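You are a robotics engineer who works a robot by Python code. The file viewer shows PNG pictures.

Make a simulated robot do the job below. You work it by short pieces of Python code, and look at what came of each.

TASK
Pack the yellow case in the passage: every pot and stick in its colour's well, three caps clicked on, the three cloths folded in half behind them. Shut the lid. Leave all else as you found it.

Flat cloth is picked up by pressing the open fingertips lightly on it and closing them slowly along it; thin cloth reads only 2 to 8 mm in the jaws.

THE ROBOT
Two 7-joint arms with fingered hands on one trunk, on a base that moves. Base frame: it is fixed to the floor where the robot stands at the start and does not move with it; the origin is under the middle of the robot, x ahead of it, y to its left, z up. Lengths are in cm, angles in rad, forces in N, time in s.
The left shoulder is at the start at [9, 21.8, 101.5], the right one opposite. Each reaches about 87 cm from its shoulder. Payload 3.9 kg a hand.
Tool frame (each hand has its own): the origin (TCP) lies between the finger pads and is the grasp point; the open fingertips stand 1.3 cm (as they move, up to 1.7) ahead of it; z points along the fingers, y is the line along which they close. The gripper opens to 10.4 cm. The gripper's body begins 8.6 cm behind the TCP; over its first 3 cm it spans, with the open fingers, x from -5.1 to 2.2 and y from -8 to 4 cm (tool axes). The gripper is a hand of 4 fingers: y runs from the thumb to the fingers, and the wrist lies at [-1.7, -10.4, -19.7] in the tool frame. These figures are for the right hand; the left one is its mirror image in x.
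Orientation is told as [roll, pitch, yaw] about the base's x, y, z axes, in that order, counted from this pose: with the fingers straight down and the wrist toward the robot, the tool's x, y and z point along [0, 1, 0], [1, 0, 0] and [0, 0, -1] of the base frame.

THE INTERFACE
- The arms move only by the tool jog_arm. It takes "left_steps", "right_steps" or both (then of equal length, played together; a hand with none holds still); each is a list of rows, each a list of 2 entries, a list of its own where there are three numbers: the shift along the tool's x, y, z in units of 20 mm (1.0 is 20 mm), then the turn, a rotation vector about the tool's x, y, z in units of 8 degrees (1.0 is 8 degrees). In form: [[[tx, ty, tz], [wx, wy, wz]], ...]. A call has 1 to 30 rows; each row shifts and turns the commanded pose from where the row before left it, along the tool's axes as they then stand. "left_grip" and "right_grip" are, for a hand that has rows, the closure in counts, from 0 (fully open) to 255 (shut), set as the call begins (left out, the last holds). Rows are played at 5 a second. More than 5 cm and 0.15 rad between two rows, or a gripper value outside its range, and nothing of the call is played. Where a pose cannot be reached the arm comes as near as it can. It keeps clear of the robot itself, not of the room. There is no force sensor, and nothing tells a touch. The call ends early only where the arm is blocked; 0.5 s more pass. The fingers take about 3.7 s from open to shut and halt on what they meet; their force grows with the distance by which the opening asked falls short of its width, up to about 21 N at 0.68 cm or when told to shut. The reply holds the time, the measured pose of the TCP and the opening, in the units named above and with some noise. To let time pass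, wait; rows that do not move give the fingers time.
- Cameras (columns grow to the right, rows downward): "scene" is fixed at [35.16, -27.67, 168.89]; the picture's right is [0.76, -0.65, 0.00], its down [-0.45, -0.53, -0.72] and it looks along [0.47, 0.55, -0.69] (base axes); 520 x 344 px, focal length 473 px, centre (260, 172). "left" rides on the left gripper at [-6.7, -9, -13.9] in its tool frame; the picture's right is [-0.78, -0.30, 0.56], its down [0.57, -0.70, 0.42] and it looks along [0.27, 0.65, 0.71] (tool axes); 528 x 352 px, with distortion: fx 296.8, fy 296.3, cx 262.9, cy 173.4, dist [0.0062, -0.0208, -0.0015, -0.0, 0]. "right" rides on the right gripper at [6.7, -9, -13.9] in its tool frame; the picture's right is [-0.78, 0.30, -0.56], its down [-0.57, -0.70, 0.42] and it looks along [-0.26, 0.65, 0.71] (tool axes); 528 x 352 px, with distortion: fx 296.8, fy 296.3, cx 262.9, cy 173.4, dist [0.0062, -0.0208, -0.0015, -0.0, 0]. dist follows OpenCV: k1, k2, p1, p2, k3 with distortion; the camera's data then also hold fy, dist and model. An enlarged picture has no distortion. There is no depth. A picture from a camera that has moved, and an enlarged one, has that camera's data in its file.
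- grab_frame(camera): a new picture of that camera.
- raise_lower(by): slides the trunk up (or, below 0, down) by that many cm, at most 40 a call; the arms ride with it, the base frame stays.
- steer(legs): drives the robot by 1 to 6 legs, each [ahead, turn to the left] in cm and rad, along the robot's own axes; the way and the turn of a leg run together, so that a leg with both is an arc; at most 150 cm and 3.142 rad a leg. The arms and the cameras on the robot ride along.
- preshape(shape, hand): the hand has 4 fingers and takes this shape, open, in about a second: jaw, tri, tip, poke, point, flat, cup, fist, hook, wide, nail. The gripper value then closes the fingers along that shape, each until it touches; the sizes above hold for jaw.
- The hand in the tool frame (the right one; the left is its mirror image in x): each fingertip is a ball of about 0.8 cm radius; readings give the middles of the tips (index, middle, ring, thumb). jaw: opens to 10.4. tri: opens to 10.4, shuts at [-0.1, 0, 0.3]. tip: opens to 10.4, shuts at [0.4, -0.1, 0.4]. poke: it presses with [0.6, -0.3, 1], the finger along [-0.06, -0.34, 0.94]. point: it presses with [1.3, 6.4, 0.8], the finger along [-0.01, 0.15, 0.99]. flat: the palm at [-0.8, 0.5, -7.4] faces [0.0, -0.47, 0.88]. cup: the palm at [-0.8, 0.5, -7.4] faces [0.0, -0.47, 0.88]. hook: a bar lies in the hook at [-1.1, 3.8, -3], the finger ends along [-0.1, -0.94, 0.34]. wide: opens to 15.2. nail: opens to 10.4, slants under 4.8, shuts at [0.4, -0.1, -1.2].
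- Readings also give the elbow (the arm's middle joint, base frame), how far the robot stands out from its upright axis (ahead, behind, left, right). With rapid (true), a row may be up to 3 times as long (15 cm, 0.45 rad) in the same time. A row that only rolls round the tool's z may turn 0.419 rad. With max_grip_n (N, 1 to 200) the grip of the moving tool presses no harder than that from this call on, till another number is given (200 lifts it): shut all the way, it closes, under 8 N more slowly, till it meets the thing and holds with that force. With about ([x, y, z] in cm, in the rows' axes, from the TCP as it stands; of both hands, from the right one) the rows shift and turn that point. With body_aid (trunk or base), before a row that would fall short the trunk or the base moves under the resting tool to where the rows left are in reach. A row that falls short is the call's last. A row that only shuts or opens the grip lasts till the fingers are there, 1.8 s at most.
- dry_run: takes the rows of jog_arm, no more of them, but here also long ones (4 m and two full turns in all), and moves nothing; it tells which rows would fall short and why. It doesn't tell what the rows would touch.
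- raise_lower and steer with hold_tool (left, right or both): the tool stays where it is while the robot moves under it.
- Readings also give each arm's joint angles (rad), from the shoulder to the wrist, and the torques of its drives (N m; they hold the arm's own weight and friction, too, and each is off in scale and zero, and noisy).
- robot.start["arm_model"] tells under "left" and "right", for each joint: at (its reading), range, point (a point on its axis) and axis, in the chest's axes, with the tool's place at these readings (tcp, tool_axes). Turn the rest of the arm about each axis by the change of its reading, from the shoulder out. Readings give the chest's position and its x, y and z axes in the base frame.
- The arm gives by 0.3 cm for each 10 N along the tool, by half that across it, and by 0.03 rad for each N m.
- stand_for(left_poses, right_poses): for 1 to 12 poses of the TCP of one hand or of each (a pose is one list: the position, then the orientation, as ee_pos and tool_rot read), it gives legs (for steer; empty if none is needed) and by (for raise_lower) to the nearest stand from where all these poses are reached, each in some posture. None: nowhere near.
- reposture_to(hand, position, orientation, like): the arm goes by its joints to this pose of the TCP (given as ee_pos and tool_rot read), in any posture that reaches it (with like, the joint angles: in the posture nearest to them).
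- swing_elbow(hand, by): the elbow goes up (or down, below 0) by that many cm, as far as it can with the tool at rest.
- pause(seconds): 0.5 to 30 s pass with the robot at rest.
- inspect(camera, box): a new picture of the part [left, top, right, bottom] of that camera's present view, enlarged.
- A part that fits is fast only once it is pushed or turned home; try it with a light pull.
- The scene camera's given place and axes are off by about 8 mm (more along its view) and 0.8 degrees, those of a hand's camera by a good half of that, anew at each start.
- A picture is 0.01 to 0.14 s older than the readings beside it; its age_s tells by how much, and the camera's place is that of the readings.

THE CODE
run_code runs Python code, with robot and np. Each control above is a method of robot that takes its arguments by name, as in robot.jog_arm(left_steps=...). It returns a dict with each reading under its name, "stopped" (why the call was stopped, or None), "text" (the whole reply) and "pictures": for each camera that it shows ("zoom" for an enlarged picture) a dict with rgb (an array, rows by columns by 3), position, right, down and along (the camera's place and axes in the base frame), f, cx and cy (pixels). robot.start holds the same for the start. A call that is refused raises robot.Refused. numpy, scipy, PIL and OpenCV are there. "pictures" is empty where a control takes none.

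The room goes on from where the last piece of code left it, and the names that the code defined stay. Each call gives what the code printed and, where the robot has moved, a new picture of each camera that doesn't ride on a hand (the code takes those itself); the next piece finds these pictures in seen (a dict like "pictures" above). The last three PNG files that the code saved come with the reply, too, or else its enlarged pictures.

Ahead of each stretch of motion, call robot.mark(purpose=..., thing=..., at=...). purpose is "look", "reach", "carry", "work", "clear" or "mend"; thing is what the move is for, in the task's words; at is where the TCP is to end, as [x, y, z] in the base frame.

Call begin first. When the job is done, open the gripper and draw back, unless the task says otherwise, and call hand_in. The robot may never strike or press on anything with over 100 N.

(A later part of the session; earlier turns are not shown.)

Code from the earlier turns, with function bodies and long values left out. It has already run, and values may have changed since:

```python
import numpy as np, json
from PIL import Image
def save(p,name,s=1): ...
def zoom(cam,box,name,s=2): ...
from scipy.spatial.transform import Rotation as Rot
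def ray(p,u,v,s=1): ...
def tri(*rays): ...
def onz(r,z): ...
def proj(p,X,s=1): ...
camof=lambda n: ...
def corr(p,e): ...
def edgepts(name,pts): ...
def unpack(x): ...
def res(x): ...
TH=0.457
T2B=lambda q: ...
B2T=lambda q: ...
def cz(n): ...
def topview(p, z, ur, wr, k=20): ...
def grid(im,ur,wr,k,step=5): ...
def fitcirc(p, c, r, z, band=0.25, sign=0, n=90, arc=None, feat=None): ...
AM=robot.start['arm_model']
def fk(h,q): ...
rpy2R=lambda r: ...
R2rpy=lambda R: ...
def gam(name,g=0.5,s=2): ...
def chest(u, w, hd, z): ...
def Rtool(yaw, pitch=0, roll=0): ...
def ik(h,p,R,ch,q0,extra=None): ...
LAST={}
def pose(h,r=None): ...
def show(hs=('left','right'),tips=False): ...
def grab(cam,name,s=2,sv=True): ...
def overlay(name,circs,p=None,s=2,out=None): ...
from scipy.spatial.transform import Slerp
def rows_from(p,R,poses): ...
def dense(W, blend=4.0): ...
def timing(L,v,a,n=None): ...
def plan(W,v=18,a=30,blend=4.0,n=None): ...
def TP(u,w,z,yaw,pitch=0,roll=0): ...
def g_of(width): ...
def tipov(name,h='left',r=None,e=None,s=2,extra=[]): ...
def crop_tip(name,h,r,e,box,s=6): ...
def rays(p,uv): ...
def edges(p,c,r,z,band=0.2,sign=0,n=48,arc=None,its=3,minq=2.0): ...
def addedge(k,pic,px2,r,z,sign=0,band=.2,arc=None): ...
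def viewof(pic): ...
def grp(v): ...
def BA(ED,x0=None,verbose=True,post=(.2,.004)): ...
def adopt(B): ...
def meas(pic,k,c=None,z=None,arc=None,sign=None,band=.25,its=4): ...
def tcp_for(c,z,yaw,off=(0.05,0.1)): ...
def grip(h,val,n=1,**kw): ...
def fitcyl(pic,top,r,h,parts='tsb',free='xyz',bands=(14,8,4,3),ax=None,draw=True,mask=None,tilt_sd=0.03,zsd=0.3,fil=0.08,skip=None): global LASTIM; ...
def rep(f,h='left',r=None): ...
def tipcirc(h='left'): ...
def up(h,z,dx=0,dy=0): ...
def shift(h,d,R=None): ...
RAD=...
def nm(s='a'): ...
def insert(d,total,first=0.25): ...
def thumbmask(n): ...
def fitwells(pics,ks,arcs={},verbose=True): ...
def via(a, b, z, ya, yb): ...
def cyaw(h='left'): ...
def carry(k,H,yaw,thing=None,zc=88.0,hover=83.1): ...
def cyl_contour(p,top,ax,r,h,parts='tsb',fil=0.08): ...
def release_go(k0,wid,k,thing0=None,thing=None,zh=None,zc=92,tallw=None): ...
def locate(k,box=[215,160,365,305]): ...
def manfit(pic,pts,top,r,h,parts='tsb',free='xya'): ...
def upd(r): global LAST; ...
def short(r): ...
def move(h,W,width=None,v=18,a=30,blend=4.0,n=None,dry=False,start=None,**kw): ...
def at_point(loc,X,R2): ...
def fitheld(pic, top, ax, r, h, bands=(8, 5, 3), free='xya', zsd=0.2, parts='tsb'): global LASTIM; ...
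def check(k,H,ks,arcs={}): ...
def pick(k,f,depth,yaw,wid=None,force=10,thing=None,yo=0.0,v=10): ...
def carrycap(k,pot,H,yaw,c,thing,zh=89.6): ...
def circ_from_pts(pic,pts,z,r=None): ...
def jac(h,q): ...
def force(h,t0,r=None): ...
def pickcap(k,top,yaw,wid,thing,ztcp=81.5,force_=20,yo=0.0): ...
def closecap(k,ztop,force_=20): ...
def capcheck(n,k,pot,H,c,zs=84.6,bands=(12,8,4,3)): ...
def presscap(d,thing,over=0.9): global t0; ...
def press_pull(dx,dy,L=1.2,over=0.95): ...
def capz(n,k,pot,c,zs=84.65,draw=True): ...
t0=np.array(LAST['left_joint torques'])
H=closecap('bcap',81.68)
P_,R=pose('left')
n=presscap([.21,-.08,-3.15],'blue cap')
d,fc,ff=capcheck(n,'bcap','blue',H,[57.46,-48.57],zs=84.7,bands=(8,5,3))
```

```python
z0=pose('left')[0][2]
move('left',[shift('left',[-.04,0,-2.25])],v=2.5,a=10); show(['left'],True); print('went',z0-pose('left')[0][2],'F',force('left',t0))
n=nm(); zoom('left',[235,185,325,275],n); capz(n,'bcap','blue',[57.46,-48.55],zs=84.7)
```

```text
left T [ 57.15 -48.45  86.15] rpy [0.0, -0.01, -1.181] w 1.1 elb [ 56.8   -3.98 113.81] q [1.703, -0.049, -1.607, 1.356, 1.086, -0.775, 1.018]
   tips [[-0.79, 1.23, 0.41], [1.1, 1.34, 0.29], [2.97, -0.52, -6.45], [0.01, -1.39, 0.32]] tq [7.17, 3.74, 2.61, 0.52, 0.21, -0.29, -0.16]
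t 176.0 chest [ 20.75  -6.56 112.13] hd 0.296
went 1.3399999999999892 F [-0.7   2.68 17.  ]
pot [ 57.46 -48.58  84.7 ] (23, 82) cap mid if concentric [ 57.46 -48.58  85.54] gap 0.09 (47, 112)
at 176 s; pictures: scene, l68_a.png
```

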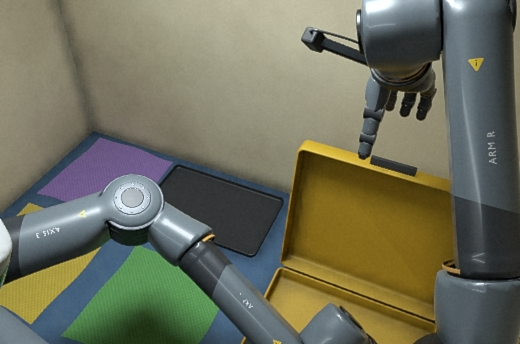

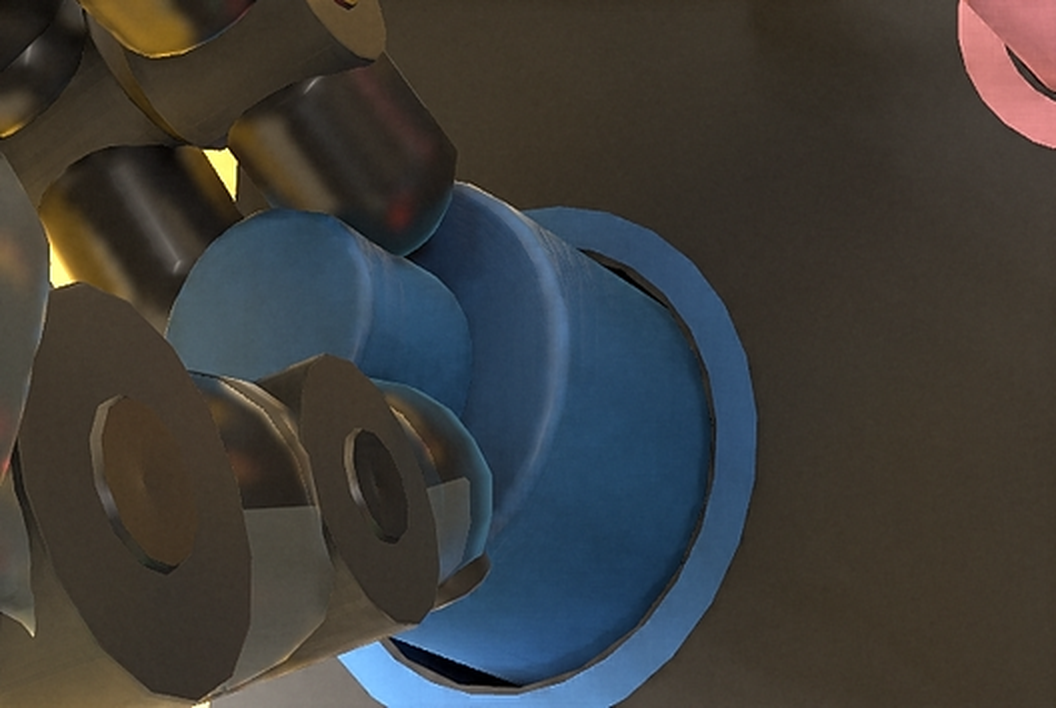

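```python
move('left',[shift('left',[0,0,1.5])],v=3,a=10); show(['left'],True); print('F',force('left',t0))
n=nm(); zoom('left',[235,185,325,275],n); capz(n,'bcap','blue',[57.65,-48.7],zs=84.7)
```

```text
left T [ 57.11 -48.45  86.69] rpy [0.0, -0.002, -1.184] w 1.08 elb [ 56.87  -3.77 114.19] q [1.712, -0.04, -1.59, 1.37, 1.101, -0.794, 1.007]
   tips [[-0.79, 1.23, 0.41], [1.1, 1.34, 0.29], [2.97, -0.52, -6.45], [0.01, -1.39, 0.32]] tq [12.45, 6.55, 9.59, -0.7, -1.14, 0.36, -0.06]
t 177.4 chest [ 20.89  -6.74 112.1 ] hd 0.296
F [ 0.43 -1.24 -0.87]
pot [ 57.63 -48.73  84.7 ] (22, 82) cap mid if concentric [ 57.62 -48.74  85.56] gap 0.11 (46, 112)
at 177 s; pictures: scene, l69_a.png
```

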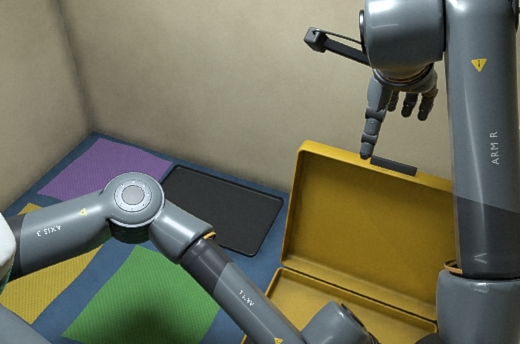

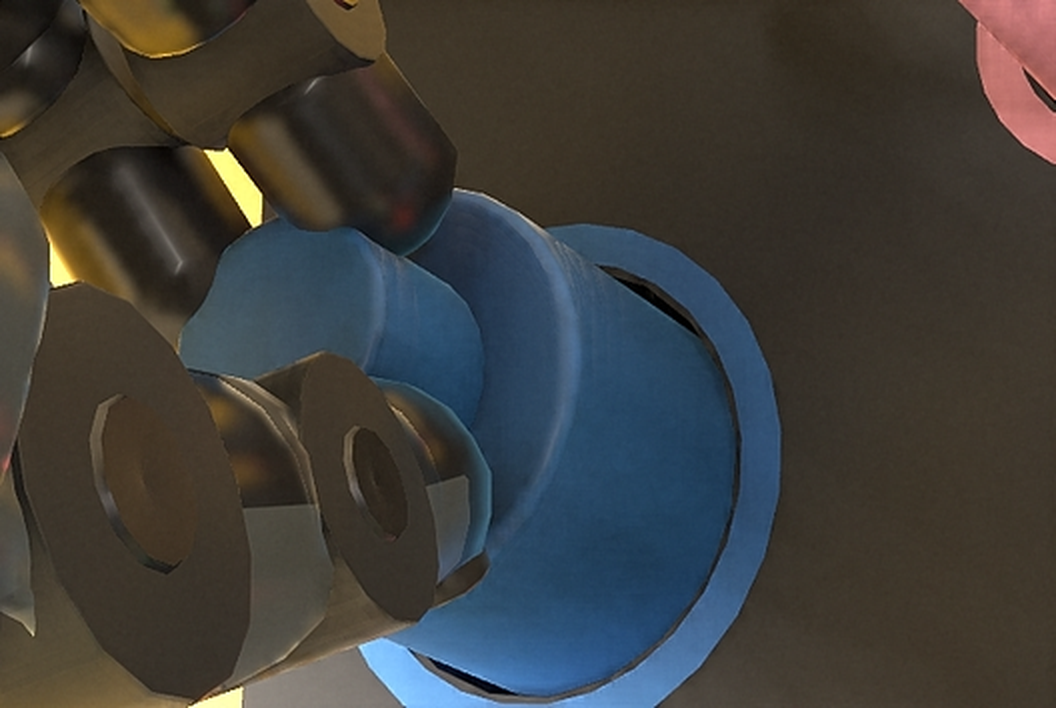

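```python
move('left',[shift('left',[0,0,-.34])],v=3,a=10)
robot.mark(purpose='clear',thing='blue cap',at=up('left',92)[0].tolist())
grip('left',g_of(3.4)); show()
n=nm(); zoom('left',[200,140,380,320],n)
def fk_fast(h,q):
    m=AM[h]; R=np.eye(3); t=np.zeros(3); pts=[];axs=[]
    for i in range(7):
        p0=AMP[h][i];a=AMA[h][i]; pts.append(R@p0+t); axs.append(R@a)
        th=q[i]-m['at'][i]; K=np.array([[0,-a[2],a[1]],[a[2],0,-a[0]],[-a[1],a[0],0]]); Ri=np.eye(3)+np.sin(th)*K+(1-np.cos(th))*K@K
        t=R@(p0-Ri@p0)+t; R=R@Ri
    p=R@np.array(m['tcp'])+t; pts=np.array(pts);axs=np.array(axs)
    return p,R@np.array(m['tool_axes']).T,pts,axs,np.r_[np.cross(axs,p-pts).T,axs.T]
AMP={h:np.array(AM[h]['point']) for h in AM}; AMA={h:np.array(AM[h]['axis'])/np.linalg.norm(AM[h]['axis'],axis=1)[:,None] for h in AM}
def track(h,q,poses,ch,Wt=np.ones(7)):
    q=np.array(q,float); out=[]
    for p,R in poses:
        pc=ch[1].T@(p-ch[0]); Rg=ch[1].T@R
        for it in range(6):
            pp,RR_,pts,axs,J=fk_fast(h,q); e=np.r_[pc-pp,Rot.from_matrix(Rg@RR_.T).as_rotvec()]
            Jw=J*Wt; q=q+Wt*(np.linalg.pinv(Jw,rcond=1e-5)@e)*(0.5 if it<2 else 1)
        out.append(q.copy())
    return np.array(out)
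def curch(): return np.array(LAST['chest position']),np.array(LAST['chest axes']).T
ch=chest(20.89,-6.72,0.296,114.7)
tests=[([1.47,1.271,-.387,1.826,1.482,-2.007,.81],[TP(75.26,10.69,132.7,-.16),TP(84,-4.5,91.5,-.34)],[0.953,1.016,-1.025,1.96,0.785,-1.194,1.016]),
([0.953,1.016,-1.025,1.96,0.785,-1.194,1.016],[TP(83.93,-4.52,91.41,-.335),TP(83.25,-4.36,84.38,-.345)],[0.85,0.977,-1.101,1.911,0.634,-1.073,1.056]),
([0.85,0.977,-1.101,1.911,0.634,-1.073,1.056],[TP(83.25,-4.36,84.38,-.345),TP(83.25,-4.36,92.5,-.345),TP(58,-37.5,92.5,-1.1),TP(57.16,-38.66,88,-1.1)],[1.215,0.188,-1.36,1.782,0.675,-1.173,0.962]),
([1.171,0.183,-1.426,1.733,0.614,-1.101,0.977],[TP(57.35,-38.5,84.3,-1.1),TP(57.35,-38.5,92,-1.1),TP(81,3,92,-.17),TP(84.2,5.1,90.2,-.17)],[0.817,1.236,-0.962,2.037,0.791,-1.133,1.086]),
([0.742,1.171,-1.035,1.965,0.646,-1.035,1.134],[TP(84.2,5,84.1,-.17),TP(84.2,5,92,-.17),TP(51.6,-25.3,92,-.8),TP(51.4,-26,86.9,-.8)],[1.037,0.429,-1.485,2.279,0.384,-1.52,1.381]),
([1.012,0.436,-1.553,2.248,0.319,-1.47,1.403],[TP(51.1,-25.8,84.1,-.8),TP(51.1,-25.8,92,-.8),TP(79,11,92,-.05),TP(82.35,13,89.7,-.05)],[0.318,1.068,-0.4,2.091,0.642,-1.321,0.88])]
for q0,W,q1 in tests:
    Q=track('left',q0,plan(W,v=10),ch); print(Q[-1],np.array(q1))
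```

```text
left T [ 57.14 -48.42  86.42] rpy [0.0, -0.002, -1.183] w 3.36 elb [ 56.83  -3.88 114.01] q [1.707, -0.044, -1.595, 1.365, 1.098, -0.791, 1.007]
right T [ 73.79 -36.11 128.97] rpy [0.0, -0.004, -0.169] w 10.36 elb [ 42.64 -50.84 125.49] q [1.721, 1.173, -0.723, 1.304, -1.785, 1.817, -2.667]
t 179.9 chest [ 20.88  -6.72 112.1 ] hd 0.296
[ 0.85  0.94 -0.89  1.95  0.74 -1.26  0.94] [ 0.95  1.02 -1.02  1.96  0.79 -1.19  1.02]
[ 0.85  0.97 -1.1   1.91  0.64 -1.08  1.05] [ 0.85  0.98 -1.1   1.91  0.63 -1.07  1.06]
[ 1.22  0.19 -1.37  1.78  0.68 -1.17  0.96] [ 1.22  0.19 -1.36  1.78  0.68 -1.17  0.96]
[ 0.82  1.24 -0.97  2.04  0.79 -1.12  1.09] [ 0.82  1.24 -0.96  2.04  0.79 -1.13  1.09]
[ 1.05  0.43 -1.49  2.28  0.39 -1.51  1.39] [ 1.04  0.43 -1.49  2.28  0.38 -1.52  1.38]
[ 0.67  1.46 -0.9   2.13  0.8  -1.03  1.17] [ 0.32  1.07 -0.4   2.09  0.64 -1.32  0.88]
at 180 s; pictures: scene, l70_a.png
```

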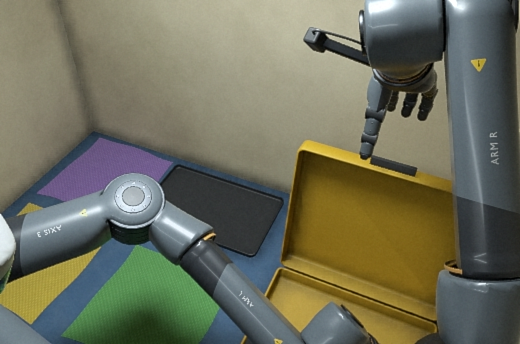

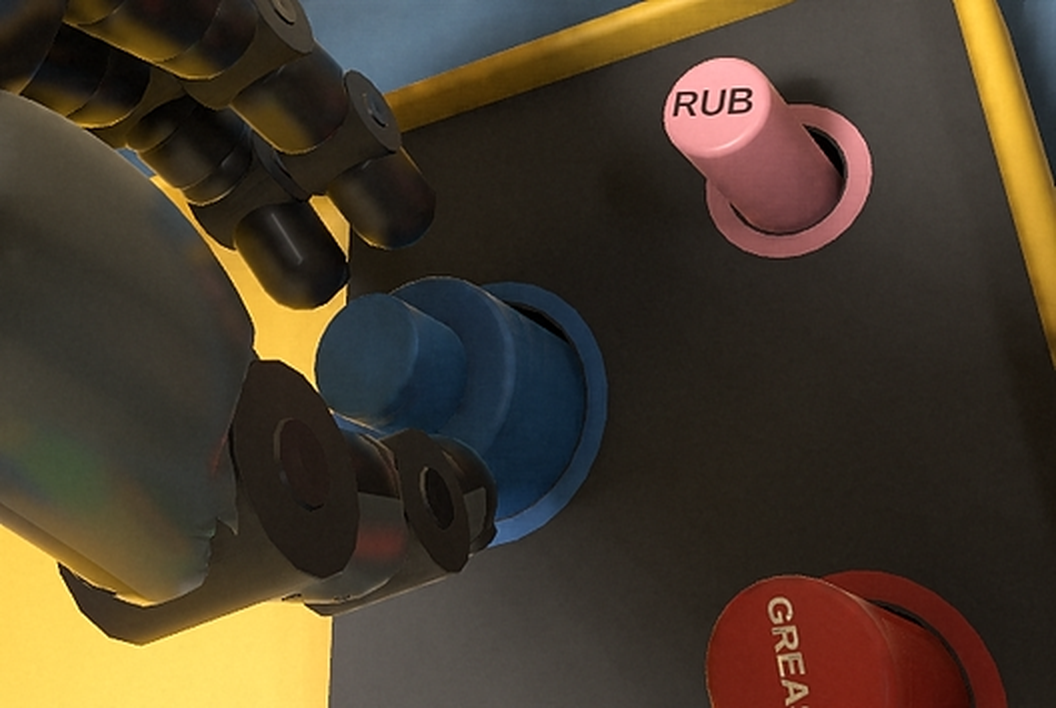

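```python
im=grid(topview(cz('scene0'),80.0,(40,106),(-20,52),13),(40,106),(-20,52),13)
im2=grid(topview(cz('s2'),80.0,(40,106),(-20,52),13),(40,106),(-20,52),13)
Image.fromarray(im2).save('top.png')
for nme,pic,pts in [('green','s_yg',[(591,258),(1004,427),(263,654)]),('green','l_green',[(118,486),(402,64),(1031,382)]),('yellow','s_yg',[(128,76),(476,221),(134,604)]),('purple','s_purple',[(188,330),(605,496),(897,168)]),('purple','s2',[(202,276)]),('tleft','s_purple',[(0,440),(322,155)]),('corner','s2',[(188,264)])]:
    print(nme,[B2T(onz(ray(cz(pic),*a,2),80.0))[:2] for a in pts])
print('handle base-left',*tri(ray(cz('s2_lid'),461,194,2),ray(cz('r2_lid'),617,241,2)))
for nme,a,b in [('handle base L',(461,194),(617,241)),('handle base R',(722,267),(793,320)),('handle top back L',(474,144),(636,209)),('handle top back R',(735,216),(809,291)),('lid inner corner',(55,123),(243,127)),('lid outer corner',(97,59),(300,49))]:
    X_,e=tri(ray(cz('s2_lid'),*a,2),ray(cz('r2_lid'),*b,2)); print(nme,B2T(X_),e)
q=np.array([0.67,1.46,-0.9,2.13,0.8,-1.03,1.17]); print(B2T(fk_fast('left',q)[2]@ch[1].T+ch[0]))
```

```text
green [array([70.98, 11.82]), array([ 70.73, -13.12]), array([45.78, 12.42])]
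green [array([71.04, 11.79]), array([ 70.81, -13.08]), array([ 45.64, -12.53])]
yellow [array([70.85, 43.78]), array([70.48, 18.96]), array([45.28, 19.53])]
purple [array([74.02, 44.58]), array([73.84, 19.6 ]), array([99.  , 19.18])]
purple [array([99.19, 43.55])]
tleft [array([64.77, 47.43]), array([86.96, 47.33])]
corner [array([100.58,  47.13])]
handle base-left [ 90.56   6.   113.1 ] [0.18, 0.18]
handle base L [ 83.92 -34.57 113.1 ] [0.18, 0.18]
handle base R [ 83.87 -42.5  113.32] [0.19, 0.19]
handle top back L [ 84.74 -34.52 114.48] [0.18, 0.18]
handle top back R [ 84.73 -42.37 114.6 ] [0.14, 0.14]
lid inner corner [ 82.39 -21.85 112.36] [0.14, 0.14]
lid outer corner [ 86.13 -21.86 112.22] [0.06, 0.06]
[[ 30.24   7.31 114.71]
 [ 32.59  13.85 115.13]
 [ 36.06  21.79 114.89]
 [ 46.79  39.17 113.55]
 [ 55.02  31.92 110.8 ]
 [ 72.07  15.11 109.44]
 [ 75.38  14.93 105.05]]
at 180 s; pictures: top.png
```

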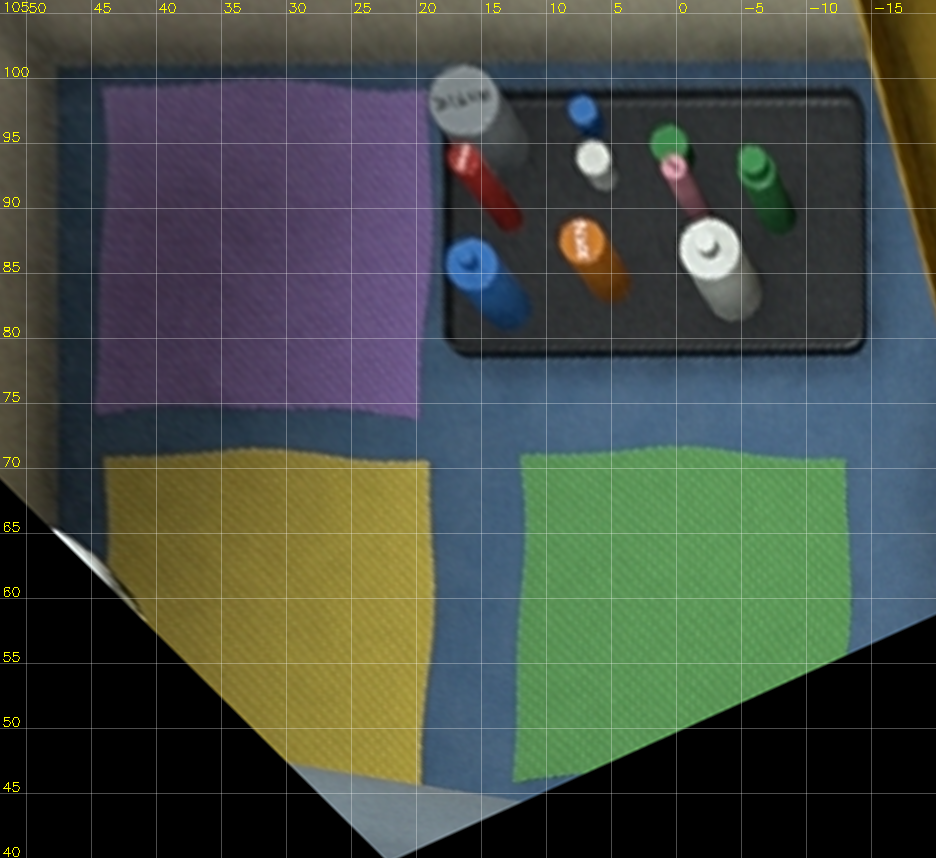

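```python
def caps(h,q,ch):
    p,R,pts,axs,J=fk_fast(h,q); Tt=lambda X:B2T(np.array(X)@ch[1].T+ch[0])
    sg=1 if h=='left' else -1
    a6=axs[5]; fw=pts[5]-a6*((pts[5]-pts[4])@a6)  # forearm end
    cam=p+R@[-6.7*sg,-9,-13.9]
    S={'ua':(pts[1],pts[3],6),'elb':(pts[3],pts[3],7.5),'fa':(pts[3],fw,4.7),'wr':(pts[5],pts[5],5.2),'cam':(cam,cam,2.2),
       'palm':(p+R@[1.3*sg,-5,-13],p+R@[1.3*sg,0.5,-9],3.8),'fin':(p+R@[0,3.5,-5],p+R@[0,0,-.5],2.0)}
    return {k:(Tt(a),Tt(b),r) for k,(a,b,r) in S.items()}
def segd(a,b,c,d):
    t=np.linspace(0,1,9)[:,None]; A=a+(b-a)*t; Bq=c+(d-c)*t
    return np.linalg.norm(A[:,None]-Bq[None],axis=2).min()
def clear(ql,qr,ch):
    L=caps('left',ql,ch);Rr=caps('right',qr,ch); o={}
    o['wallL']=min((47.7-max(a[1],b[1])-r,k) for k,(a,b,r) in L.items())
    o['wallR']=min((min(a[1],b[1])+63.7-r,k) for k,(a,b,r) in Rr.items())
    o['arms']=min((segd(a,b,c,d)-r-s,k+'/'+j) for k,(a,b,r) in L.items() for j,(c,d,s) in Rr.items())
    o['low']=min((min(a[2],b[2])-r,k) for S in(L,Rr) for k,(a,b,r) in S.items() if k in('elb','fa'))
    for h,S in(('L',L),('R',Rr)):
        m=9e9
        for k in('ua','fa'):
            a,b,r=S[k]; X=(np.array([T2B(a+(b-a)*t) for t in np.linspace(.3 if k=='ua' else 0,1,8)])-ch[0])@ch[1]
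            dd=np.linalg.norm(np.maximum(np.abs(X-[0,0,-15])-[11,12,18],0),axis=1).min()-r; m=min(m,dd)
        o['body'+h]=(m,'')
    return o
def swivel_ik(h,pose_,ch,ang,q0=None):
    # ang: 0 = elbow straight down, pi/2 = out
    sg=1 if h=='left' else -1
    def extra(pts,q):
        s,e,w=pts[1],pts[3],pts[5]; n=(w-s)/np.linalg.norm(w-s); dn=np.array([0,0,-1.]);dn-=n*(dn@n);dn/=np.linalg.norm(dn); o=np.cross(dn,n)*-sg
        v=e-s; return [5*(np.arctan2(v@o,v@dn)-ang)]
    if q0 is None: q0=np.array([.6,.4,-.5,1.6,.3,-1.,.6]) if h=='left' else np.array([.6,.4,-.5,1.6,.3,-1.,.6])
    return ik(h,*pose_,ch,q0,extra)
def pair(u,wc,z,yaw=0,roll=0,sep=19,pitch=0,toe=0):
    return TP(u,wc+sep/2,z,yaw-toe,pitch,roll),TP(u,wc-sep/2,z,yaw+toe,pitch,roll)
def report(tag,ql,qr,ch):
    o=clear(ql,qr,ch); print(tag,{k:(round(float(v[0]),1),v[1]) for k,v in o.items()}); print('    L',ql,caps('left',ql,ch)['elb'][0],'R',qr,caps('right',qr,ch)['elb'][0])
ch=chest(16,-5.9,0.296,120)
print(caps('left',np.array([1.571,-0.211,-1.494,1.269,0.962,-0.888,0.932]),chest(20.89,-6.72,.296,114.8))['elb'])
print(clear(np.array([1.571,-0.211,-1.494,1.269,0.962,-0.888,0.932]),np.array(LAST['right_joint angles']),chest(20.89,-6.72,.296,114.8)))
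G=pair(58.6,-.5,81.3)
for al,ar in((.6,.5),(1.0,.5)):
    ql,e1,_=swivel_ik('left',G[0],ch,al); qr,e2,_=swivel_ik('right',G[1],ch,ar); report(f'green {al} {e1:.2f} {e2:.2f}',ql,qr,ch)
    seq=[G,pair(58.6,-.5,99),pair(62,-38.6,99),pair(62,-38.6,91.5),pair(73.5,-38.6,82)]
    for a,b in zip(seq,seq[1:]):
        ql=track('left',ql,plan([a[0],b[0]],v=15),ch)[-1]; qr=track('right',qr,plan([a[1],b[1]],v=15),ch)[-1]; report('  ',ql,qr,ch)
```

```text
(array([ 54.19,  -6.4 , 112.05]), array([ 54.19,  -6.4 , 112.05]), 7.5)
{'wallL': (np.float64(28.45172802658969), 'ua'), 'wallR': (np.float64(5.394722691284926), 'elb'), 'arms': (np.float64(10.034527204021561), 'wr/ua'), 'low': (np.float64(99.65410326537065), 'fa'), 'bodyL': (np.float64(1.1151794218134512), ''), 'bodyR': (np.float64(9.836044655304258), '')}
green 0.6 0.00 0.00 {'wallL': (8.3, 'elb'), 'wallR': (17.6, 'elb'), 'arms': (1.2, 'cam/cam'), 'low': (86.2, 'elb'), 'bodyL': (8.5, ''), 'bodyR': (6.7, '')}
    L [-0.36  0.64 -0.52  2.36 -0.15 -1.26  0.9 ] [21.05 31.92 96.9 ] R [ 0.27  0.39 -1.1   2.03 -0.15 -1.46  1.08] [ 27.51 -38.57  93.68]
   {'wallL': (9.7, 'elb'), 'wallR': (21.9, 'elb'), 'arms': (1.2, 'cam/cam'), 'low': (88.2, 'elb'), 'bodyL': (9.1, ''), 'bodyR': (5.2, '')}
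    L [-0.03  0.62 -0.33  2.69  0.16 -1.89  0.82] [30.85 30.47 95.79] R [ 0.5   0.22 -0.9   2.28  0.03 -1.97  0.94] [ 35.04 -34.3   95.73]
   {'wallL': (27.2, 'ua'), 'wallR': (8.7, 'wr'), 'arms': (1.2, 'cam/cam'), 'low': (90.1, 'elb'), 'bodyL': (2.3, ''), 'bodyR': (9.5, '')}
    L [ 0.86 -0.11 -0.95  1.63  0.03 -1.97  1.33] [ 46.79   2.7  101.95] R [ 0.14  0.63  0.15  2.19  0.7  -1.64  0.16] [ 23.57 -47.19  97.64]
   {'wallL': (27.1, 'ua'), 'wallR': (8.7, 'wr'), 'arms': (1.2, 'cam/cam'), 'low': (88.4, 'elb'), 'bodyL': (2.6, ''), 'bodyR': (9.0, '')}
    L [ 0.75 -0.07 -1.06  1.57 -0.01 -1.82  1.4 ] [45.39  4.75 99.57] R [ 0.02  0.57  0.08  2.13  0.6  -1.45  0.1 ] [ 20.33 -45.23  95.88]
   {'wallL': (27.2, 'ua'), 'wallR': (8.7, 'wr'), 'arms': (1.2, 'cam/cam'), 'low': (89.0, 'elb'), 'bodyL': (2.6, ''), 'bodyR': (8.1, '')}
    L [ 0.87 -0.07 -1.04  1.07  0.08 -1.37  1.38] [ 47.25   3.58 101.89] R [ 0.3   0.49 -0.12  1.57  0.51 -1.15  0.04] [ 29.02 -43.38  96.46]
green 1.0 0.00 0.00 {'wallL': (1.6, 'elb'), 'wallR': (17.6, 'elb'), 'arms': (1.2, 'cam/cam'), 'low': (86.2, 'elb'), 'bodyL': (10.6, ''), 'bodyR': (6.7, '')}
    L [-0.2   1.01 -0.7   2.38 -0.07 -1.24  1.26] [ 27.57  38.56 103.01] R [ 0.27  0.39 -1.1   2.03 -0.15 -1.46  1.08] [ 27.51 -38.57  93.68]
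   {'wallL': (0.8, 'elb'), 'wallR': (21.9, 'elb'), 'arms': (1.2, 'cam/cam'), 'low': (88.2, 'elb'), 'bodyL': (10.7, ''), 'bodyR': (5.2, '')}
    L [-0.01  1.08 -0.31  2.74  0.46 -1.69  1.18] [ 33.01  39.39 105.6 ] R [ 0.5   0.22 -0.9   2.28  0.03 -1.97  0.94] [ 35.04 -34.3   95.73]
   {'wallL': (27.3, 'ua'), 'wallR': (8.7, 'wr'), 'arms': (1.2, 'cam/cam'), 'low': (90.1, 'elb'), 'bodyL': (4.0, ''), 'bodyR': (9.5, '')}
    L [ 1.07  0.08 -1.11  1.71  0.38 -1.94  1.59] [ 52.04   5.51 106.97] R [ 0.14  0.63  0.15  2.19  0.7  -1.64  0.16] [ 23.57 -47.19  97.64]
   {'wallL': (27.2, 'ua'), 'wallR': (8.7, 'wr'), 'arms': (1.2, 'cam/cam'), 'low': (88.4, 'elb'), 'bodyL': (4.1, ''), 'bodyR': (9.0, '')}
    L [ 0.99  0.1  -1.23  1.65  0.31 -1.8   1.64] [ 50.9    6.85 104.5 ] R [ 0.02  0.57  0.08  2.13  0.6  -1.45  0.1 ] [ 20.33 -45.23  95.88]
   {'wallL': (27.3, 'ua'), 'wallR': (8.7, 'wr'), 'arms': (1.2, 'cam/cam'), 'low': (89.0, 'elb'), 'bodyL': (3.7, ''), 'bodyR': (8.1, '')}
    L [ 1.03  0.05 -1.29  1.13  0.35 -1.35  1.56] [ 50.77   5.08 105.25] R [ 0.3   0.49 -0.12  1.57  0.51 -1.15  0.04] [ 29.02 -43.38  96.46]
at 180 s; pictures: none, as the robot has not moved
```

```python
import time
RG={h:np.array(AM[h]['range']) for h in AM}
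def trk(h,q,a,b,ch,n=6):
    sl=Slerp([0,1],Rot.from_matrix([a[1],b[1]])); q=np.array(q,float); Q=[];err=0
    for t in np.linspace(0,1,n+1)[1:]:
        pc=ch[1].T@(a[0]+(b[0]-a[0])*t-ch[0]); Rg=ch[1].T@sl(t).as_matrix()
        for it in range(4):
            pp,RR_,pts,axs,J=fk_fast(h,q); e=np.r_[pc-pp,Rot.from_matrix(Rg@RR_.T).as_rotvec()]
            dq=np.linalg.pinv(J,rcond=1e-4)@e; q=q+dq*min(0.6 if it==0 else 1,0.4/max(np.abs(dq).max(),1e-9))
        err=max(err,np.linalg.norm(e[:3])); Q.append(q.copy())
    return Q,err
def ride(pr,ch0,ch1):
    M=ch1[1]@ch0[1].T; return tuple((ch1[0]+M@(p-ch0[0]),M@R) for p,R in pr)
def simulate(seq,ql,qr,ch,cur,verbose=False):
    worst={}
    for tag,x in seq:
        if isinstance(x[0],np.ndarray): cur=ride(cur,ch,x); ch=x; QL,QR=[ql],[qr]; e=0
        else:
            QL,e1=trk('left',ql,cur[0],x[0],ch);QR,e2=trk('right',qr,cur[1],x[1],ch);cur=x;e=max(e1,e2)
        ql,qr=QL[-1],QR[-1]; o={k:v[0] for k,v in clear(ql,qr,ch).items()}
        o['jl']=min(min((q-RG['left'][:,0]).min(),(RG['left'][:,1]-q).min(),q[3]-.5) for q in QL); o['jr']=min(min((q-RG['right'][:,0]).min(),(RG['right'][:,1]-q).min(),q[3]-.5) for q in QR); o['err']=-e
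        if verbose: print(tag.ljust(8),' '.join(f'{k}={v:.2f}' if k[0]=='j' else f'{k}={v:.1f}' for k,v in o.items()),'\n        L',ql,caps('left',ql,ch)['elb'][0].round(0),'R',qr,caps('right',qr,ch)['elb'][0].round(0),'tcp',B2T(cur[0][0]).round(0),B2T(cur[1][0]).round(0))
        for k,v in o.items(): worst[k]=min(worst.get(k,9e9),v)
    return worst,ql,qr,ch,cur
def stand(s,hd,z): return chest(20.88+s*np.cos(-.161),-6.72+s*np.sin(-.161),TH+hd,z)
PL=[('over',pair(62.5,-38.6,96)),('touch',pair(62.5,-38.6,91.5)),('lay',pair(73.5,-38.6,82)),('up',pair(68,-38.6,94))]
t_=time.time()
for s in(-6,-9,-12):
  for z in(118,124):
    for hd in(-.16,-.28):
        ch=stand(s,hd,z); G=pair(58.6,-.5,81.3)
        ql,e1,_=swivel_ik('left',G[0],ch,.7); qr,e2,_=swivel_ik('right',G[1],ch,.6)
        w=simulate([('g',G),('lift',pair(59,-.5,93)),('mid',pair(63,-12,96))]+PL,ql,qr,ch,G)[0]
        print(s,z,hd,' '.join(f'{k}={v:.2f}' for k,v in w.items()))
print(time.time()-t_)
```

```text
-6 118 -0.16 wallL=6.34 wallR=5.67 arms=1.20 low=85.54 bodyL=2.70 bodyR=6.16 jl=-0.10 jr=0.18 err=-0.00
-6 118 -0.28 wallL=7.15 wallR=5.43 arms=1.20 low=85.72 bodyL=3.61 bodyR=5.33 jl=-0.17 jr=0.22 err=-0.00
-6 124 -0.16 wallL=5.96 wallR=2.92 arms=1.20 low=91.02 bodyL=2.02 bodyR=6.61 jl=0.00 jr=0.24 err=-0.00
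-6 124 -0.28 wallL=6.52 wallR=3.23 arms=1.20 low=91.10 bodyL=3.08 bodyR=5.75 jl=-0.06 jr=0.33 err=-0.00
-9 118 -0.16 wallL=6.73 wallR=6.15 arms=1.20 low=85.67 bodyL=2.46 bodyR=6.04 jl=-0.01 jr=0.23 err=-0.00
-9 118 -0.28 wallL=7.39 wallR=6.10 arms=1.20 low=86.01 bodyL=3.72 bodyR=5.18 jl=-0.08 jr=0.27 err=-0.00
-9 124 -0.16 wallL=6.46 wallR=4.06 arms=1.20 low=91.06 bodyL=1.52 bodyR=6.39 jl=0.08 jr=0.35 err=-0.00
-9 124 -0.28 wallL=6.94 wallR=4.46 arms=1.20 low=91.31 bodyL=3.05 bodyR=5.51 jl=0.02 jr=0.42 err=-0.00
-12 118 -0.16 wallL=7.16 wallR=6.77 arms=1.20 low=85.95 bodyL=1.84 bodyR=5.92 jl=0.09 jr=0.28 err=-0.00
-12 118 -0.28 wallL=7.71 wallR=6.90 arms=1.20 low=86.46 bodyL=3.53 bodyR=5.04 jl=0.01 jr=0.32 err=-0.00
-12 124 -0.16 wallL=6.96 wallR=5.21 arms=1.20 low=91.26 bodyL=0.78 bodyR=6.17 jl=-0.16 jr=0.43 err=-3.55
-12 124 -0.28 wallL=7.37 wallR=5.71 arms=1.20 low=91.69 bodyL=2.65 bodyR=5.27 jl=0.10 jr=0.46 err=-0.00
1.9593398571014404
at 180 s; pictures: none, as the robot has not moved
```

```python
def fwd(ch,d,dz=0): return (ch[0]+ch[1][:,0]*d+[0,0,dz],ch[1])
def full(s,z,hd,al,ar,hy,hp,dp,verbose=False):
    A=stand(s,hd,z); G=pair(58.6,-.5,81.3)
    ql,e1,_=swivel_ik('left',G[0],A,al); qr,e2,_=swivel_ik('right',G[1],A,ar)
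    By=stand(s,hy,z); Y=lambda zz:pair(58.3,30.3,zz,.12,-.05*RS)
    Cp=fwd(stand(s,hp,z),dp); Pp=lambda zz,u=86.9:pair(u,30.7,zz,.12,-.05*RS)
    seq=[('g',G),('lift',pair(59,-.5,92)),('mid',pair(63,-12,96))]+PL
    seq+=[('toY',ride(Y(94),By,A)),('turn',By),('Y',Y(81.3)),('liftY',Y(95)),('turn',A),('mid',pair(64,-20,96,-.2))]+PL
    seq+=[('toP',ride(Pp(94,80),Cp,A)),('turn',Cp),('P',Pp(81.3)),('liftP',Pp(95,80)),('turn',A),('mid',pair(64,-20,96,-.2))]+PL
    return simulate(seq,ql,qr,A,G,verbose)[0]
RS=1
print(B2T(pair(58.3,30.3,81,.12,-.05)[0][1][:,2]))
RS=-1 if B2T(pair(58.3,30.3,81,.12,-.05)[0][1][:,2])[1]<0 else 1
print(B2T(pair(58.3,30.3,81,.12,-.05*RS)[0][1][:,2]))
w=full(-9.5,123,-.16,.7,.55,.5,.35,17,True);print(w)
```

```text
[ 0.01 -0.05 -1.  ]
[-0.01  0.05 -1.  ]
g        wallL=7.2 wallR=18.9 arms=1.2 low=89.6 bodyL=9.4 bodyR=6.4 jl=0.34 jr=0.66 err=-0.0 
        L [-0.19  0.69 -0.58  2.18 -0.08 -1.21  0.98] [ 22.  33. 100.] R [ 0.33  0.36 -1.06  1.85 -0.1  -1.34  1.07] [ 25. -37.  97.] tcp [59.  9. 81.] [ 59. -10.  81.]
lift     wallL=6.6 wallR=19.6 arms=1.2 low=90.8 bodyL=9.7 bodyR=6.1 jl=0.10 jr=0.39 err=-0.0 
        L [-0.09  0.72 -0.46  2.41  0.1  -1.51  0.92] [ 25.  34. 100.] R [ 0.43  0.33 -0.95  2.05  0.02 -1.61  0.98] [ 28. -37.  98.] tcp [59.  9. 92.] [ 59. -10.  92.]
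mid      wallL=15.4 wallR=14.1 arms=1.2 low=91.5 bodyL=7.6 bodyR=7.8 jl=0.12 jr=0.39 err=-0.0 
        L [ 0.34  0.49 -0.68  2.2   0.06 -1.75  1.02] [36. 25. 99.] R [ 0.42  0.51 -0.66  2.12  0.26 -1.57  0.78] [ 28. -42. 100.] tcp [63. -2. 96.] [ 63. -21.  96.]
over     wallL=26.4 wallR=5.6 arms=1.2 low=96.9 bodyL=2.4 bodyR=10.7 jl=0.19 jr=0.36 err=-0.0 
        L [ 0.84 -0.1  -0.95  1.43  0.01 -1.74  1.31] [ 42.   4. 104.] R [ 0.17  0.85 -0.09  1.99  0.77 -1.3   0.28] [ 19. -51. 105.] tcp [ 62. -29.  96.] [ 62. -48.  96.]
touch    wallL=26.4 wallR=6.5 arms=1.2 low=95.8 bodyL=2.5 bodyR=10.5 jl=0.28 jr=0.54 err=-0.0 
        L [ 0.78 -0.09 -1.01  1.37 -0.01 -1.65  1.35] [ 41.   5. 103.] R [ 0.12  0.82 -0.14  1.93  0.71 -1.2   0.25] [ 18. -50. 103.] tcp [ 62. -29.  92.] [ 62. -48.  92.]
lay      wallL=26.5 wallR=8.7 arms=1.2 low=93.3 bodyL=1.6 bodyR=8.7 jl=0.15 jr=0.67 err=-0.0 
        L [ 0.99 -0.2  -1.02  0.65  0.13 -1.13  1.35] [ 42.  -0. 108.] R [ 0.47  0.62 -0.37  1.3   0.65 -0.94  0.13] [ 28. -45. 103.] tcp [ 73. -29.  82.] [ 73. -48.  82.]
up       wallL=26.5 wallR=6.9 arms=1.2 low=97.1 bodyL=2.6 bodyR=10.1 jl=0.24 jr=0.75 err=-0.0 
        L [ 0.92 -0.09 -0.92  1.23  0.07 -1.58  1.29] [ 44.   4. 106.] R [ 0.34  0.79 -0.2   1.76  0.73 -1.24  0.24] [ 24. -49. 105.] tcp [ 68. -29.  94.] [ 68. -48.  94.]
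toY      wallL=11.4 wallR=24.2 arms=1.6 low=91.4 bodyL=9.1 bodyR=4.7 jl=0.44 jr=0.19 err=-0.0 
        L [ 0.52  0.7  -0.53  1.83  0.62 -1.26  0.37] [ 41.  29. 105.] R [ 0.52  0.16 -0.83  1.82 -0.13 -1.82  1.3 ] [ 31. -32.  99.] tcp [76.  2. 94.] [ 64. -13.  94.]
turn     wallL=0.5 wallR=36.8 arms=1.6 low=91.4 bodyL=9.1 bodyR=4.7 jl=0.68 jr=0.19 err=0.0 
        L [ 0.52  0.7  -0.53  1.83  0.62 -1.26  0.37] [ 14.  40. 105.] R [ 0.52  0.16 -0.83  1.82 -0.13 -1.82  1.3 ] [ 44. -14.  99.] tcp [58. 40. 94.] [58. 21. 94.]
Y        wallL=3.2 wallR=36.7 arms=1.6 low=89.7 bodyL=8.5 bodyR=5.0 jl=0.71 jr=0.24 err=-0.0 
        L [ 0.42  0.6  -0.65  1.6   0.48 -0.97  0.34] [ 13.  37. 102.] R [ 0.41  0.2  -0.95  1.6  -0.19 -1.51  1.44] [ 41. -17.  97.] tcp [58. 40. 81.] [58. 21. 81.]
liftY    wallL=0.3 wallR=36.8 arms=1.6 low=91.6 bodyL=9.2 bodyR=4.6 jl=0.67 jr=0.17 err=-0.0 
        L [ 0.53  0.7  -0.53  1.85  0.63 -1.28  0.37] [ 14.  40. 105.] R [ 0.53  0.16 -0.82  1.83 -0.12 -1.84  1.29] [ 44. -14.  99.] tcp [58. 40. 95.] [58. 21. 95.]
turn     wallL=11.4 wallR=24.4 arms=1.6 low=91.6 bodyL=9.2 bodyR=4.6 jl=0.67 jr=0.17 err=0.0 
        L [ 0.53  0.7  -0.53  1.85  0.63 -1.28  0.37] [ 41.  29. 105.] R [ 0.53  0.16 -0.82  1.83 -0.12 -1.84  1.29] [ 32. -32.  99.] tcp [76.  2. 95.] [ 64. -13.  95.]
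mid      wallL=18.8 wallR=13.1 arms=2.0 low=92.6 bodyL=6.9 bodyR=8.1 jl=0.34 jr=0.20 err=-0.0 
        L [ 0.52  0.43 -0.8   2.06  0.16 -1.67  0.99] [ 40.  21. 101.] R [ 0.35  0.54 -0.5   2.09  0.23 -1.59  0.79] [ 26. -43. 100.] tcp [ 64. -10.  96.] [ 64. -29.  96.]
over     wallL=26.4 wallR=6.5 arms=1.2 low=96.1 bodyL=2.6 bodyR=10.4 jl=0.25 jr=0.41 err=-0.0 
        L [ 0.86 -0.08 -0.98  1.44  0.05 -1.75  1.34] [ 43.   4. 105.] R [ 0.17  0.8  -0.07  1.98  0.74 -1.33  0.24] [ 19. -50. 104.] tcp [ 62. -29.  96.] [ 62. -48.  96.]
touch    wallL=26.4 wallR=7.5 arms=1.2 low=95.0 bodyL=2.7 bodyR=10.2 jl=0.28 jr=0.54 err=-0.0 
        L [ 0.81 -0.07 -1.03  1.38  0.03 -1.65  1.38] [ 42.   5. 104.] R [ 0.13  0.77 -0.11  1.93  0.68 -1.23  0.22] [ 18. -49. 102.] tcp [ 62. -29.  92.] [ 62. -48.  92.]
lay      wallL=26.5 wallR=8.7 arms=1.2 low=93.3 bodyL=1.7 bodyR=8.5 jl=0.16 jr=0.67 err=-0.0 
        L [ 1.   -0.19 -1.05  0.66  0.17 -1.13  1.37] [ 43.   0. 108.] R [ 0.46  0.59 -0.33  1.3   0.63 -0.96  0.1 ] [ 28. -45. 103.] tcp [ 73. -29.  82.] [ 73. -48.  82.]
up       wallL=26.5 wallR=7.7 arms=1.2 low=96.3 bodyL=2.8 bodyR=9.8 jl=0.26 jr=0.74 err=-0.0 
        L [ 0.94 -0.07 -0.95  1.24  0.11 -1.58  1.31] [ 44.   4. 107.] R [ 0.34  0.74 -0.17  1.76  0.7  -1.27  0.21] [ 24. -48. 104.] tcp [ 68. -29.  94.] [ 68. -48.  94.]
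toP      wallL=10.6 wallR=24.5 arms=1.6 low=92.0 bodyL=9.4 bodyR=4.6 jl=0.43 jr=0.32 err=-0.0 
        L [ 0.51  0.73 -0.55  1.84  0.56 -1.27  0.52] [ 41.  30. 105.] R [ 0.56  0.15 -0.78  1.75 -0.07 -1.69  1.15] [ 32. -32. 100.] tcp [77.  4. 94.] [ 67. -13.  94.]
turn     wallL=-5.1 wallR=40.2 arms=1.6 low=92.0 bodyL=9.4 bodyR=4.6 jl=0.68 jr=0.32 err=0.0 
        L [ 0.51  0.73 -0.55  1.84  0.56 -1.27  0.52] [ 36.  45. 105.] R [ 0.56  0.15 -0.78  1.75 -0.07 -1.69  1.15] [ 59. -12. 100.] tcp [80. 40. 94.] [80. 21. 94.]
P        wallL=-0.2 wallR=40.2 arms=1.6 low=92.3 bodyL=7.6 bodyR=4.7 jl=0.75 jr=0.38 err=-0.0 
        L [ 0.63  0.51 -0.72  1.29  0.46 -0.92  0.47] [ 42.  40. 104.] R [ 0.57  0.17 -0.81  1.32 -0.05 -1.27  1.21] [ 59. -12. 100.] tcp [87. 40. 81.] [87. 21. 81.]
liftP    wallL=-5.3 wallR=40.2 arms=1.6 low=92.3 bodyL=9.4 bodyR=4.6 jl=0.66 jr=0.29 err=-0.0 
        L [ 0.52  0.74 -0.54  1.85  0.57 -1.29  0.52] [ 36.  46. 106.] R [ 0.57  0.15 -0.77  1.76 -0.06 -1.71  1.14] [ 59. -12. 100.] tcp [80. 40. 95.] [80. 21. 95.]
turn     wallL=10.5 wallR=24.6 arms=1.6 low=92.3 bodyL=9.4 bodyR=4.6 jl=0.66 jr=0.29 err=0.0 
        L [ 0.52  0.74 -0.54  1.85  0.57 -1.29  0.52] [ 41.  30. 106.] R [ 0.57  0.15 -0.77  1.76 -0.06 -1.71  1.14] [ 33. -32. 100.] tcp [77.  4. 95.] [ 67. -13.  95.]
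mid      wallL=18.1 wallR=14.2 arms=2.0 low=91.9 bodyL=7.2 bodyR=7.8 jl=0.35 jr=0.30 err=-0.0 
        L [ 0.54  0.46 -0.82  2.07  0.19 -1.66  1.02] [ 41.  22. 101.] R [ 0.34  0.5  -0.48  2.09  0.2  -1.6   0.75] [ 25. -42.  99.] tcp [ 64. -10.  96.] [ 64. -29.  96.]
over     wallL=26.5 wallR=7.5 arms=1.2 low=95.2 bodyL=2.8 bodyR=10.1 jl=0.25 jr=0.42 err=-0.0 
        L [ 0.88 -0.06 -1.    1.45  0.09 -1.75  1.37] [ 43.   5. 105.] R [ 0.17  0.75 -0.04  1.98  0.71 -1.36  0.21] [ 19. -49. 103.] tcp [ 62. -29.  96.] [ 62. -48.  96.]
touch    wallL=26.4 wallR=8.4 arms=1.2 low=94.1 bodyL=2.8 bodyR=9.9 jl=0.28 jr=0.54 err=-0.0 
        L [ 0.83 -0.05 -1.06  1.39  0.06 -1.65  1.41] [ 43.   5. 104.] R [ 0.13  0.72 -0.09  1.92  0.66 -1.26  0.19] [ 18. -48. 102.] tcp [ 62. -29.  92.] [ 62. -48.  92.]
lay      wallL=26.5 wallR=8.7 arms=1.2 low=93.3 bodyL=1.8 bodyR=8.3 jl=0.17 jr=0.68 err=-0.0 
        L [ 1.01 -0.18 -1.09  0.67  0.2  -1.13  1.38] [ 43.   0. 108.] R [ 0.46  0.56 -0.29  1.29  0.6  -0.97  0.08] [ 28. -44. 102.] tcp [ 73. -29.  82.] [ 73. -48.  82.]
up       wallL=26.5 wallR=8.6 arms=1.2 low=95.6 bodyL=3.0 bodyR=9.6 jl=0.27 jr=0.72 err=-0.0 
        L [ 0.95 -0.05 -0.97  1.25  0.15 -1.58  1.33] [ 45.   4. 107.] R [ 0.34  0.7  -0.14  1.75  0.67 -1.29  0.18] [ 24. -48. 103.] tcp [ 68. -29.  94.] [ 68. -48.  94.]
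{'wallL': np.float64(-5.324666693271304), 'wallR': np.float64(5.588208676760857), 'arms': np.float64(1.1999410551887344), 'low': np.float64(89.61628640918698), 'bodyL': np.float64(1.5885352283034155), 'bodyR': np.float64(4.597387152640918), 'jl': np.float64(0.0989618100969949), 'jr': np.float64(0.1666298225811047), 'err': np.float64(-0.0007310609825914152)}
at 180 s; pictures: none, as the robot has not moved
```

```python
def full(x,verbose=False):
    u0,w0,z,hd,al,ar,hy,hp,dp,hg=x
    st=lambda h:chest(u0,w0,TH+h,z)
    A=st(hd); G=pair(58.6,-.5,81.3); Ag=st(hg)
    ql,e1,_=swivel_ik('left',G[0],Ag,al); qr,e2,_=swivel_ik('right',G[1],Ag,ar)
    By=st(hy); Y=lambda zz:pair(58.3,30.3,zz,.12,-.05*RS)
    c=fwd(A,dp)[0]; Cp=(c,st(hp)[1]); Pp=lambda zz,u=86.9:pair(u,30.7,zz,.12,-.05*RS)
    seq=[('g',G),('lift',pair(59,-.5,92)),('turn',A),('mid',pair(63,-18,96))]+PL
    seq+=[('toY',ride(Y(93),By,A)),('turn',By),('Y',Y(81.3)),('liftY',Y(94)),('turn',A),('mid',pair(64,-20,96,-.2))]+PL[2:]
    seq+=[('toP',ride(Pp(93,85),Cp,A)),('turn',Cp),('P',Pp(81.3)),('liftP',Pp(94,85)),('turn',A),('mid',pair(64,-20,96,-.2))]+PL[2:3]
    return simulate(seq,ql,qr,Ag,G,verbose)[0]
def score(w): return min(w['wallL']-1,w['wallR']-1,w['bodyL']+1,w['bodyR']+1,w['jl']*25,w['jr']*25,w['low']-83)+w['err']
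rng=np.random.default_rng(0)
x=np.array([11.5,-8,123,-.2,.55,.45,.6,.45,17,-.2]);best=score(full(x));t_=time.time()
sdv=np.array([1,1.2,1.5,.04,.07,.07,.05,.05,1,0])
while time.time()-t_<50:
    y=x+sdv*rng.normal(size=10)*(rng.random(10)<.5); y[9]=y[3]
    if y[0]+y[8]>28.5 or y[1]<-11: continue
    sc=score(full(y))
    if sc>best: x,best=y,sc
print(x,best,full(x)); XB=x
```

```text
[ 10.22  -9.55 120.33  -0.18   0.56   0.53   0.59   0.39  16.81  -0.18] 1.7970377589111803 {'wallL': np.float64(2.7977000339170077), 'wallR': np.float64(3.286151666602315), 'arms': np.float64(1.1999410551884004), 'low': np.float64(87.52836997402616), 'bodyL': np.float64(2.853699923798965), 'bodyR': np.float64(2.508524649775625), 'jl': np.float64(0.0739350112438033), 'jr': np.float64(0.14925074438936203), 'err': np.float64(-0.0006622750058273604)}
at 180 s; pictures: none, as the robot has not moved
```

```python
x=np.array([10,-8.8,121,-.2,.56,.5,.6,.4,17.5,.2]); print(full(x))
Ag=chest(10,-8.8,TH+.2,121); G=pair(58.6,-.5,92)
Gl=pair(58.6,-.5,81.3)
ql,_,_=swivel_ik('left',Gl[0],Ag,.56); qr,_,_=swivel_ik('right',Gl[1],Ag,.5)
ql=trk('left',ql,Gl[0],G[0],Ag)[0][-1]; qr=trk('right',qr,Gl[1],G[1],Ag)[0][-1]; print(ql,qr)
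for h,qt in(('left',ql),('right',qr)):
    q0=np.array(LAST[h+'_joint angles'])
    for t in np.linspace(0,1,9):
        q=q0+(qt-q0)*t; p,R,pts,_,_=fk_fast(h,q); c=caps(h,q,Ag); print(h,round(t,2),B2T(Ag[1]@p+Ag[0]),'elb',c['elb'][0],'cam',c['cam'][0],'wr',c['wr'][0])
```

```text
{'wallL': np.float64(2.7977000339169793), 'wallR': np.float64(4.744930737817818), 'arms': np.float64(1.1999410551888232), 'low': np.float64(87.11493298374339), 'bodyL': np.float64(3.0432057614304266), 'bodyR': np.float64(2.59505760684233), 'jl': np.float64(0.15909416041861513), 'jr': np.float64(0.16333738247207985), 'err': np.float64(-0.0008223852115170678)}
[ 0.31  0.47 -0.65  2.16  0.18 -1.54  0.7 ] [ 0.21  0.44 -0.71  2.25 -0.08 -1.76  1.01]
left 0.0 [ 58.59 -35.01  95.27] elb [ 42.61   6.58 122.87] cam [ 47.54 -32.98 109.16] wr [ 52.69 -26.23 114.93]
left 0.12 [ 57.38 -33.67  95.41] elb [ 42.98   9.73 118.96] cam [ 46.98 -31.02 109.69] wr [ 52.34 -23.96 114.86]
left 0.25 [ 57.41 -31.44  96.11] elb [ 42.47  12.84 114.87] cam [ 47.25 -28.38 110.48] wr [ 52.47 -20.87 115.14]
left 0.38 [ 58.45 -27.94  96.79] elb [ 41.03  15.86 110.77] cam [ 48.18 -24.92 111.09] wr [ 52.91 -16.88 115.37]
left 0.5 [ 60.02 -22.99  97.01] elb [ 38.67  18.71 106.84] cam [ 49.43 -20.62 111.2 ] wr [ 53.32 -12.03 115.26]
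left 0.62 [ 61.46 -16.54  96.5 ] elb [ 35.43  21.33 103.27] cam [ 50.59 -15.54 110.64] wr [ 53.32  -6.53 114.71]
left 0.75 [62.08 -8.78 95.28] elb [ 31.41  23.67 100.25] cam [ 51.22  -9.86 109.43] wr [ 52.58  -0.66 113.78]
left 0.88 [61.25 -0.09 93.63] elb [26.74 25.69 97.94] cam [ 50.96  -3.81 107.75] wr [ 50.87   5.2  112.67]
left 1.0 [58.6  9.  92. ] elb [21.61 27.38 96.47] cam [ 49.6   2.3 105.9] wr [ 48.16  10.67 111.66]
right 0.0 [ 69.84 -17.59 137.91] elb [ 45.93 -42.36 134.42] cam [ 59.67 -12.74 151.77] wr [ 59.83 -21.24 157.52]
right 0.12 [ 70.03  -3.11 133.62] elb [ 48.24 -41.27 129.83] cam [ 61.43  -6.41 148.92] wr [ 61.84 -16.67 149.36]
right 0.25 [ 66.41   7.14 133.8 ] elb [ 49.53 -40.44 124.52] cam [ 63.27  -4.77 146.73] wr [ 62.24 -13.46 141.34]
right 0.38 [ 64.95  10.42 136.86] elb [ 49.62 -39.84 118.8 ] cam [ 66.85  -6.78 141.3 ] wr [ 61.33 -11.42 133.98]
right 0.5 [ 68.49   7.63 137.26] elb [ 48.4  -39.4  112.98] cam [ 69.17  -8.95 130.62] wr [ 59.47 -10.34 127.55]
right 0.62 [ 73.92   1.98 130.45] elb [ 45.89 -39.03 107.4 ] cam [ 66.41  -8.67 118.23] wr [ 57.01 -10.   122.15]
right 0.75 [ 75.47  -3.43 117.2 ] elb [ 42.16 -38.65 102.37] cam [ 59.43  -6.23 109.85] wr [ 54.2  -10.2  117.74]
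right 0.88 [ 69.95  -7.28 102.66] elb [ 37.38 -38.15  98.19] cam [ 52.96  -3.82 106.94] wr [ 51.21 -10.79 114.27]
right 1.0 [ 58.6 -10.   92. ] elb [ 31.81 -37.43  95.08] cam [ 49.6  -3.3 105.9] wr [ 48.16 -11.67 111.66]
at 180 s; pictures: none, as the robot has not moved
```

```python
robot.mark(purpose='clear',thing='blue cap',at=up('left',95.4)[0].tolist())
upd(robot.raise_lower(by=9)); grab('left','l71')
robot.mark(purpose='reach',thing='green cloth',at=G[0][0].tolist())
upd(robot.steer(legs=[[-3,0.36],[-8,0]])); show(); print(LAST['stands out'])
grab('left','l72');
```

```text
left T [ 58.88 -34.42  95.37] rpy [0.0, -0.002, -0.817] w 3.36 elb [ 42.63   7.12 123.21] q [1.716, -0.04, -1.6, 1.368, 1.101, -0.785, 1.014]
right T [ 70.13 -16.97 137.85] rpy [0.0, -0.003, 0.196] w 10.36 elb [ 46.22 -41.78 134.41] q [1.719, 1.169, -0.717, 1.302, -1.789, 1.819, -2.667]
t 184.4 chest [ 10.2   -8.4  121.06] hd 0.661
[65.0, 24.0, 30.0, 48.0]
at 184 s; pictures: scene, l71.png, l72.png
```

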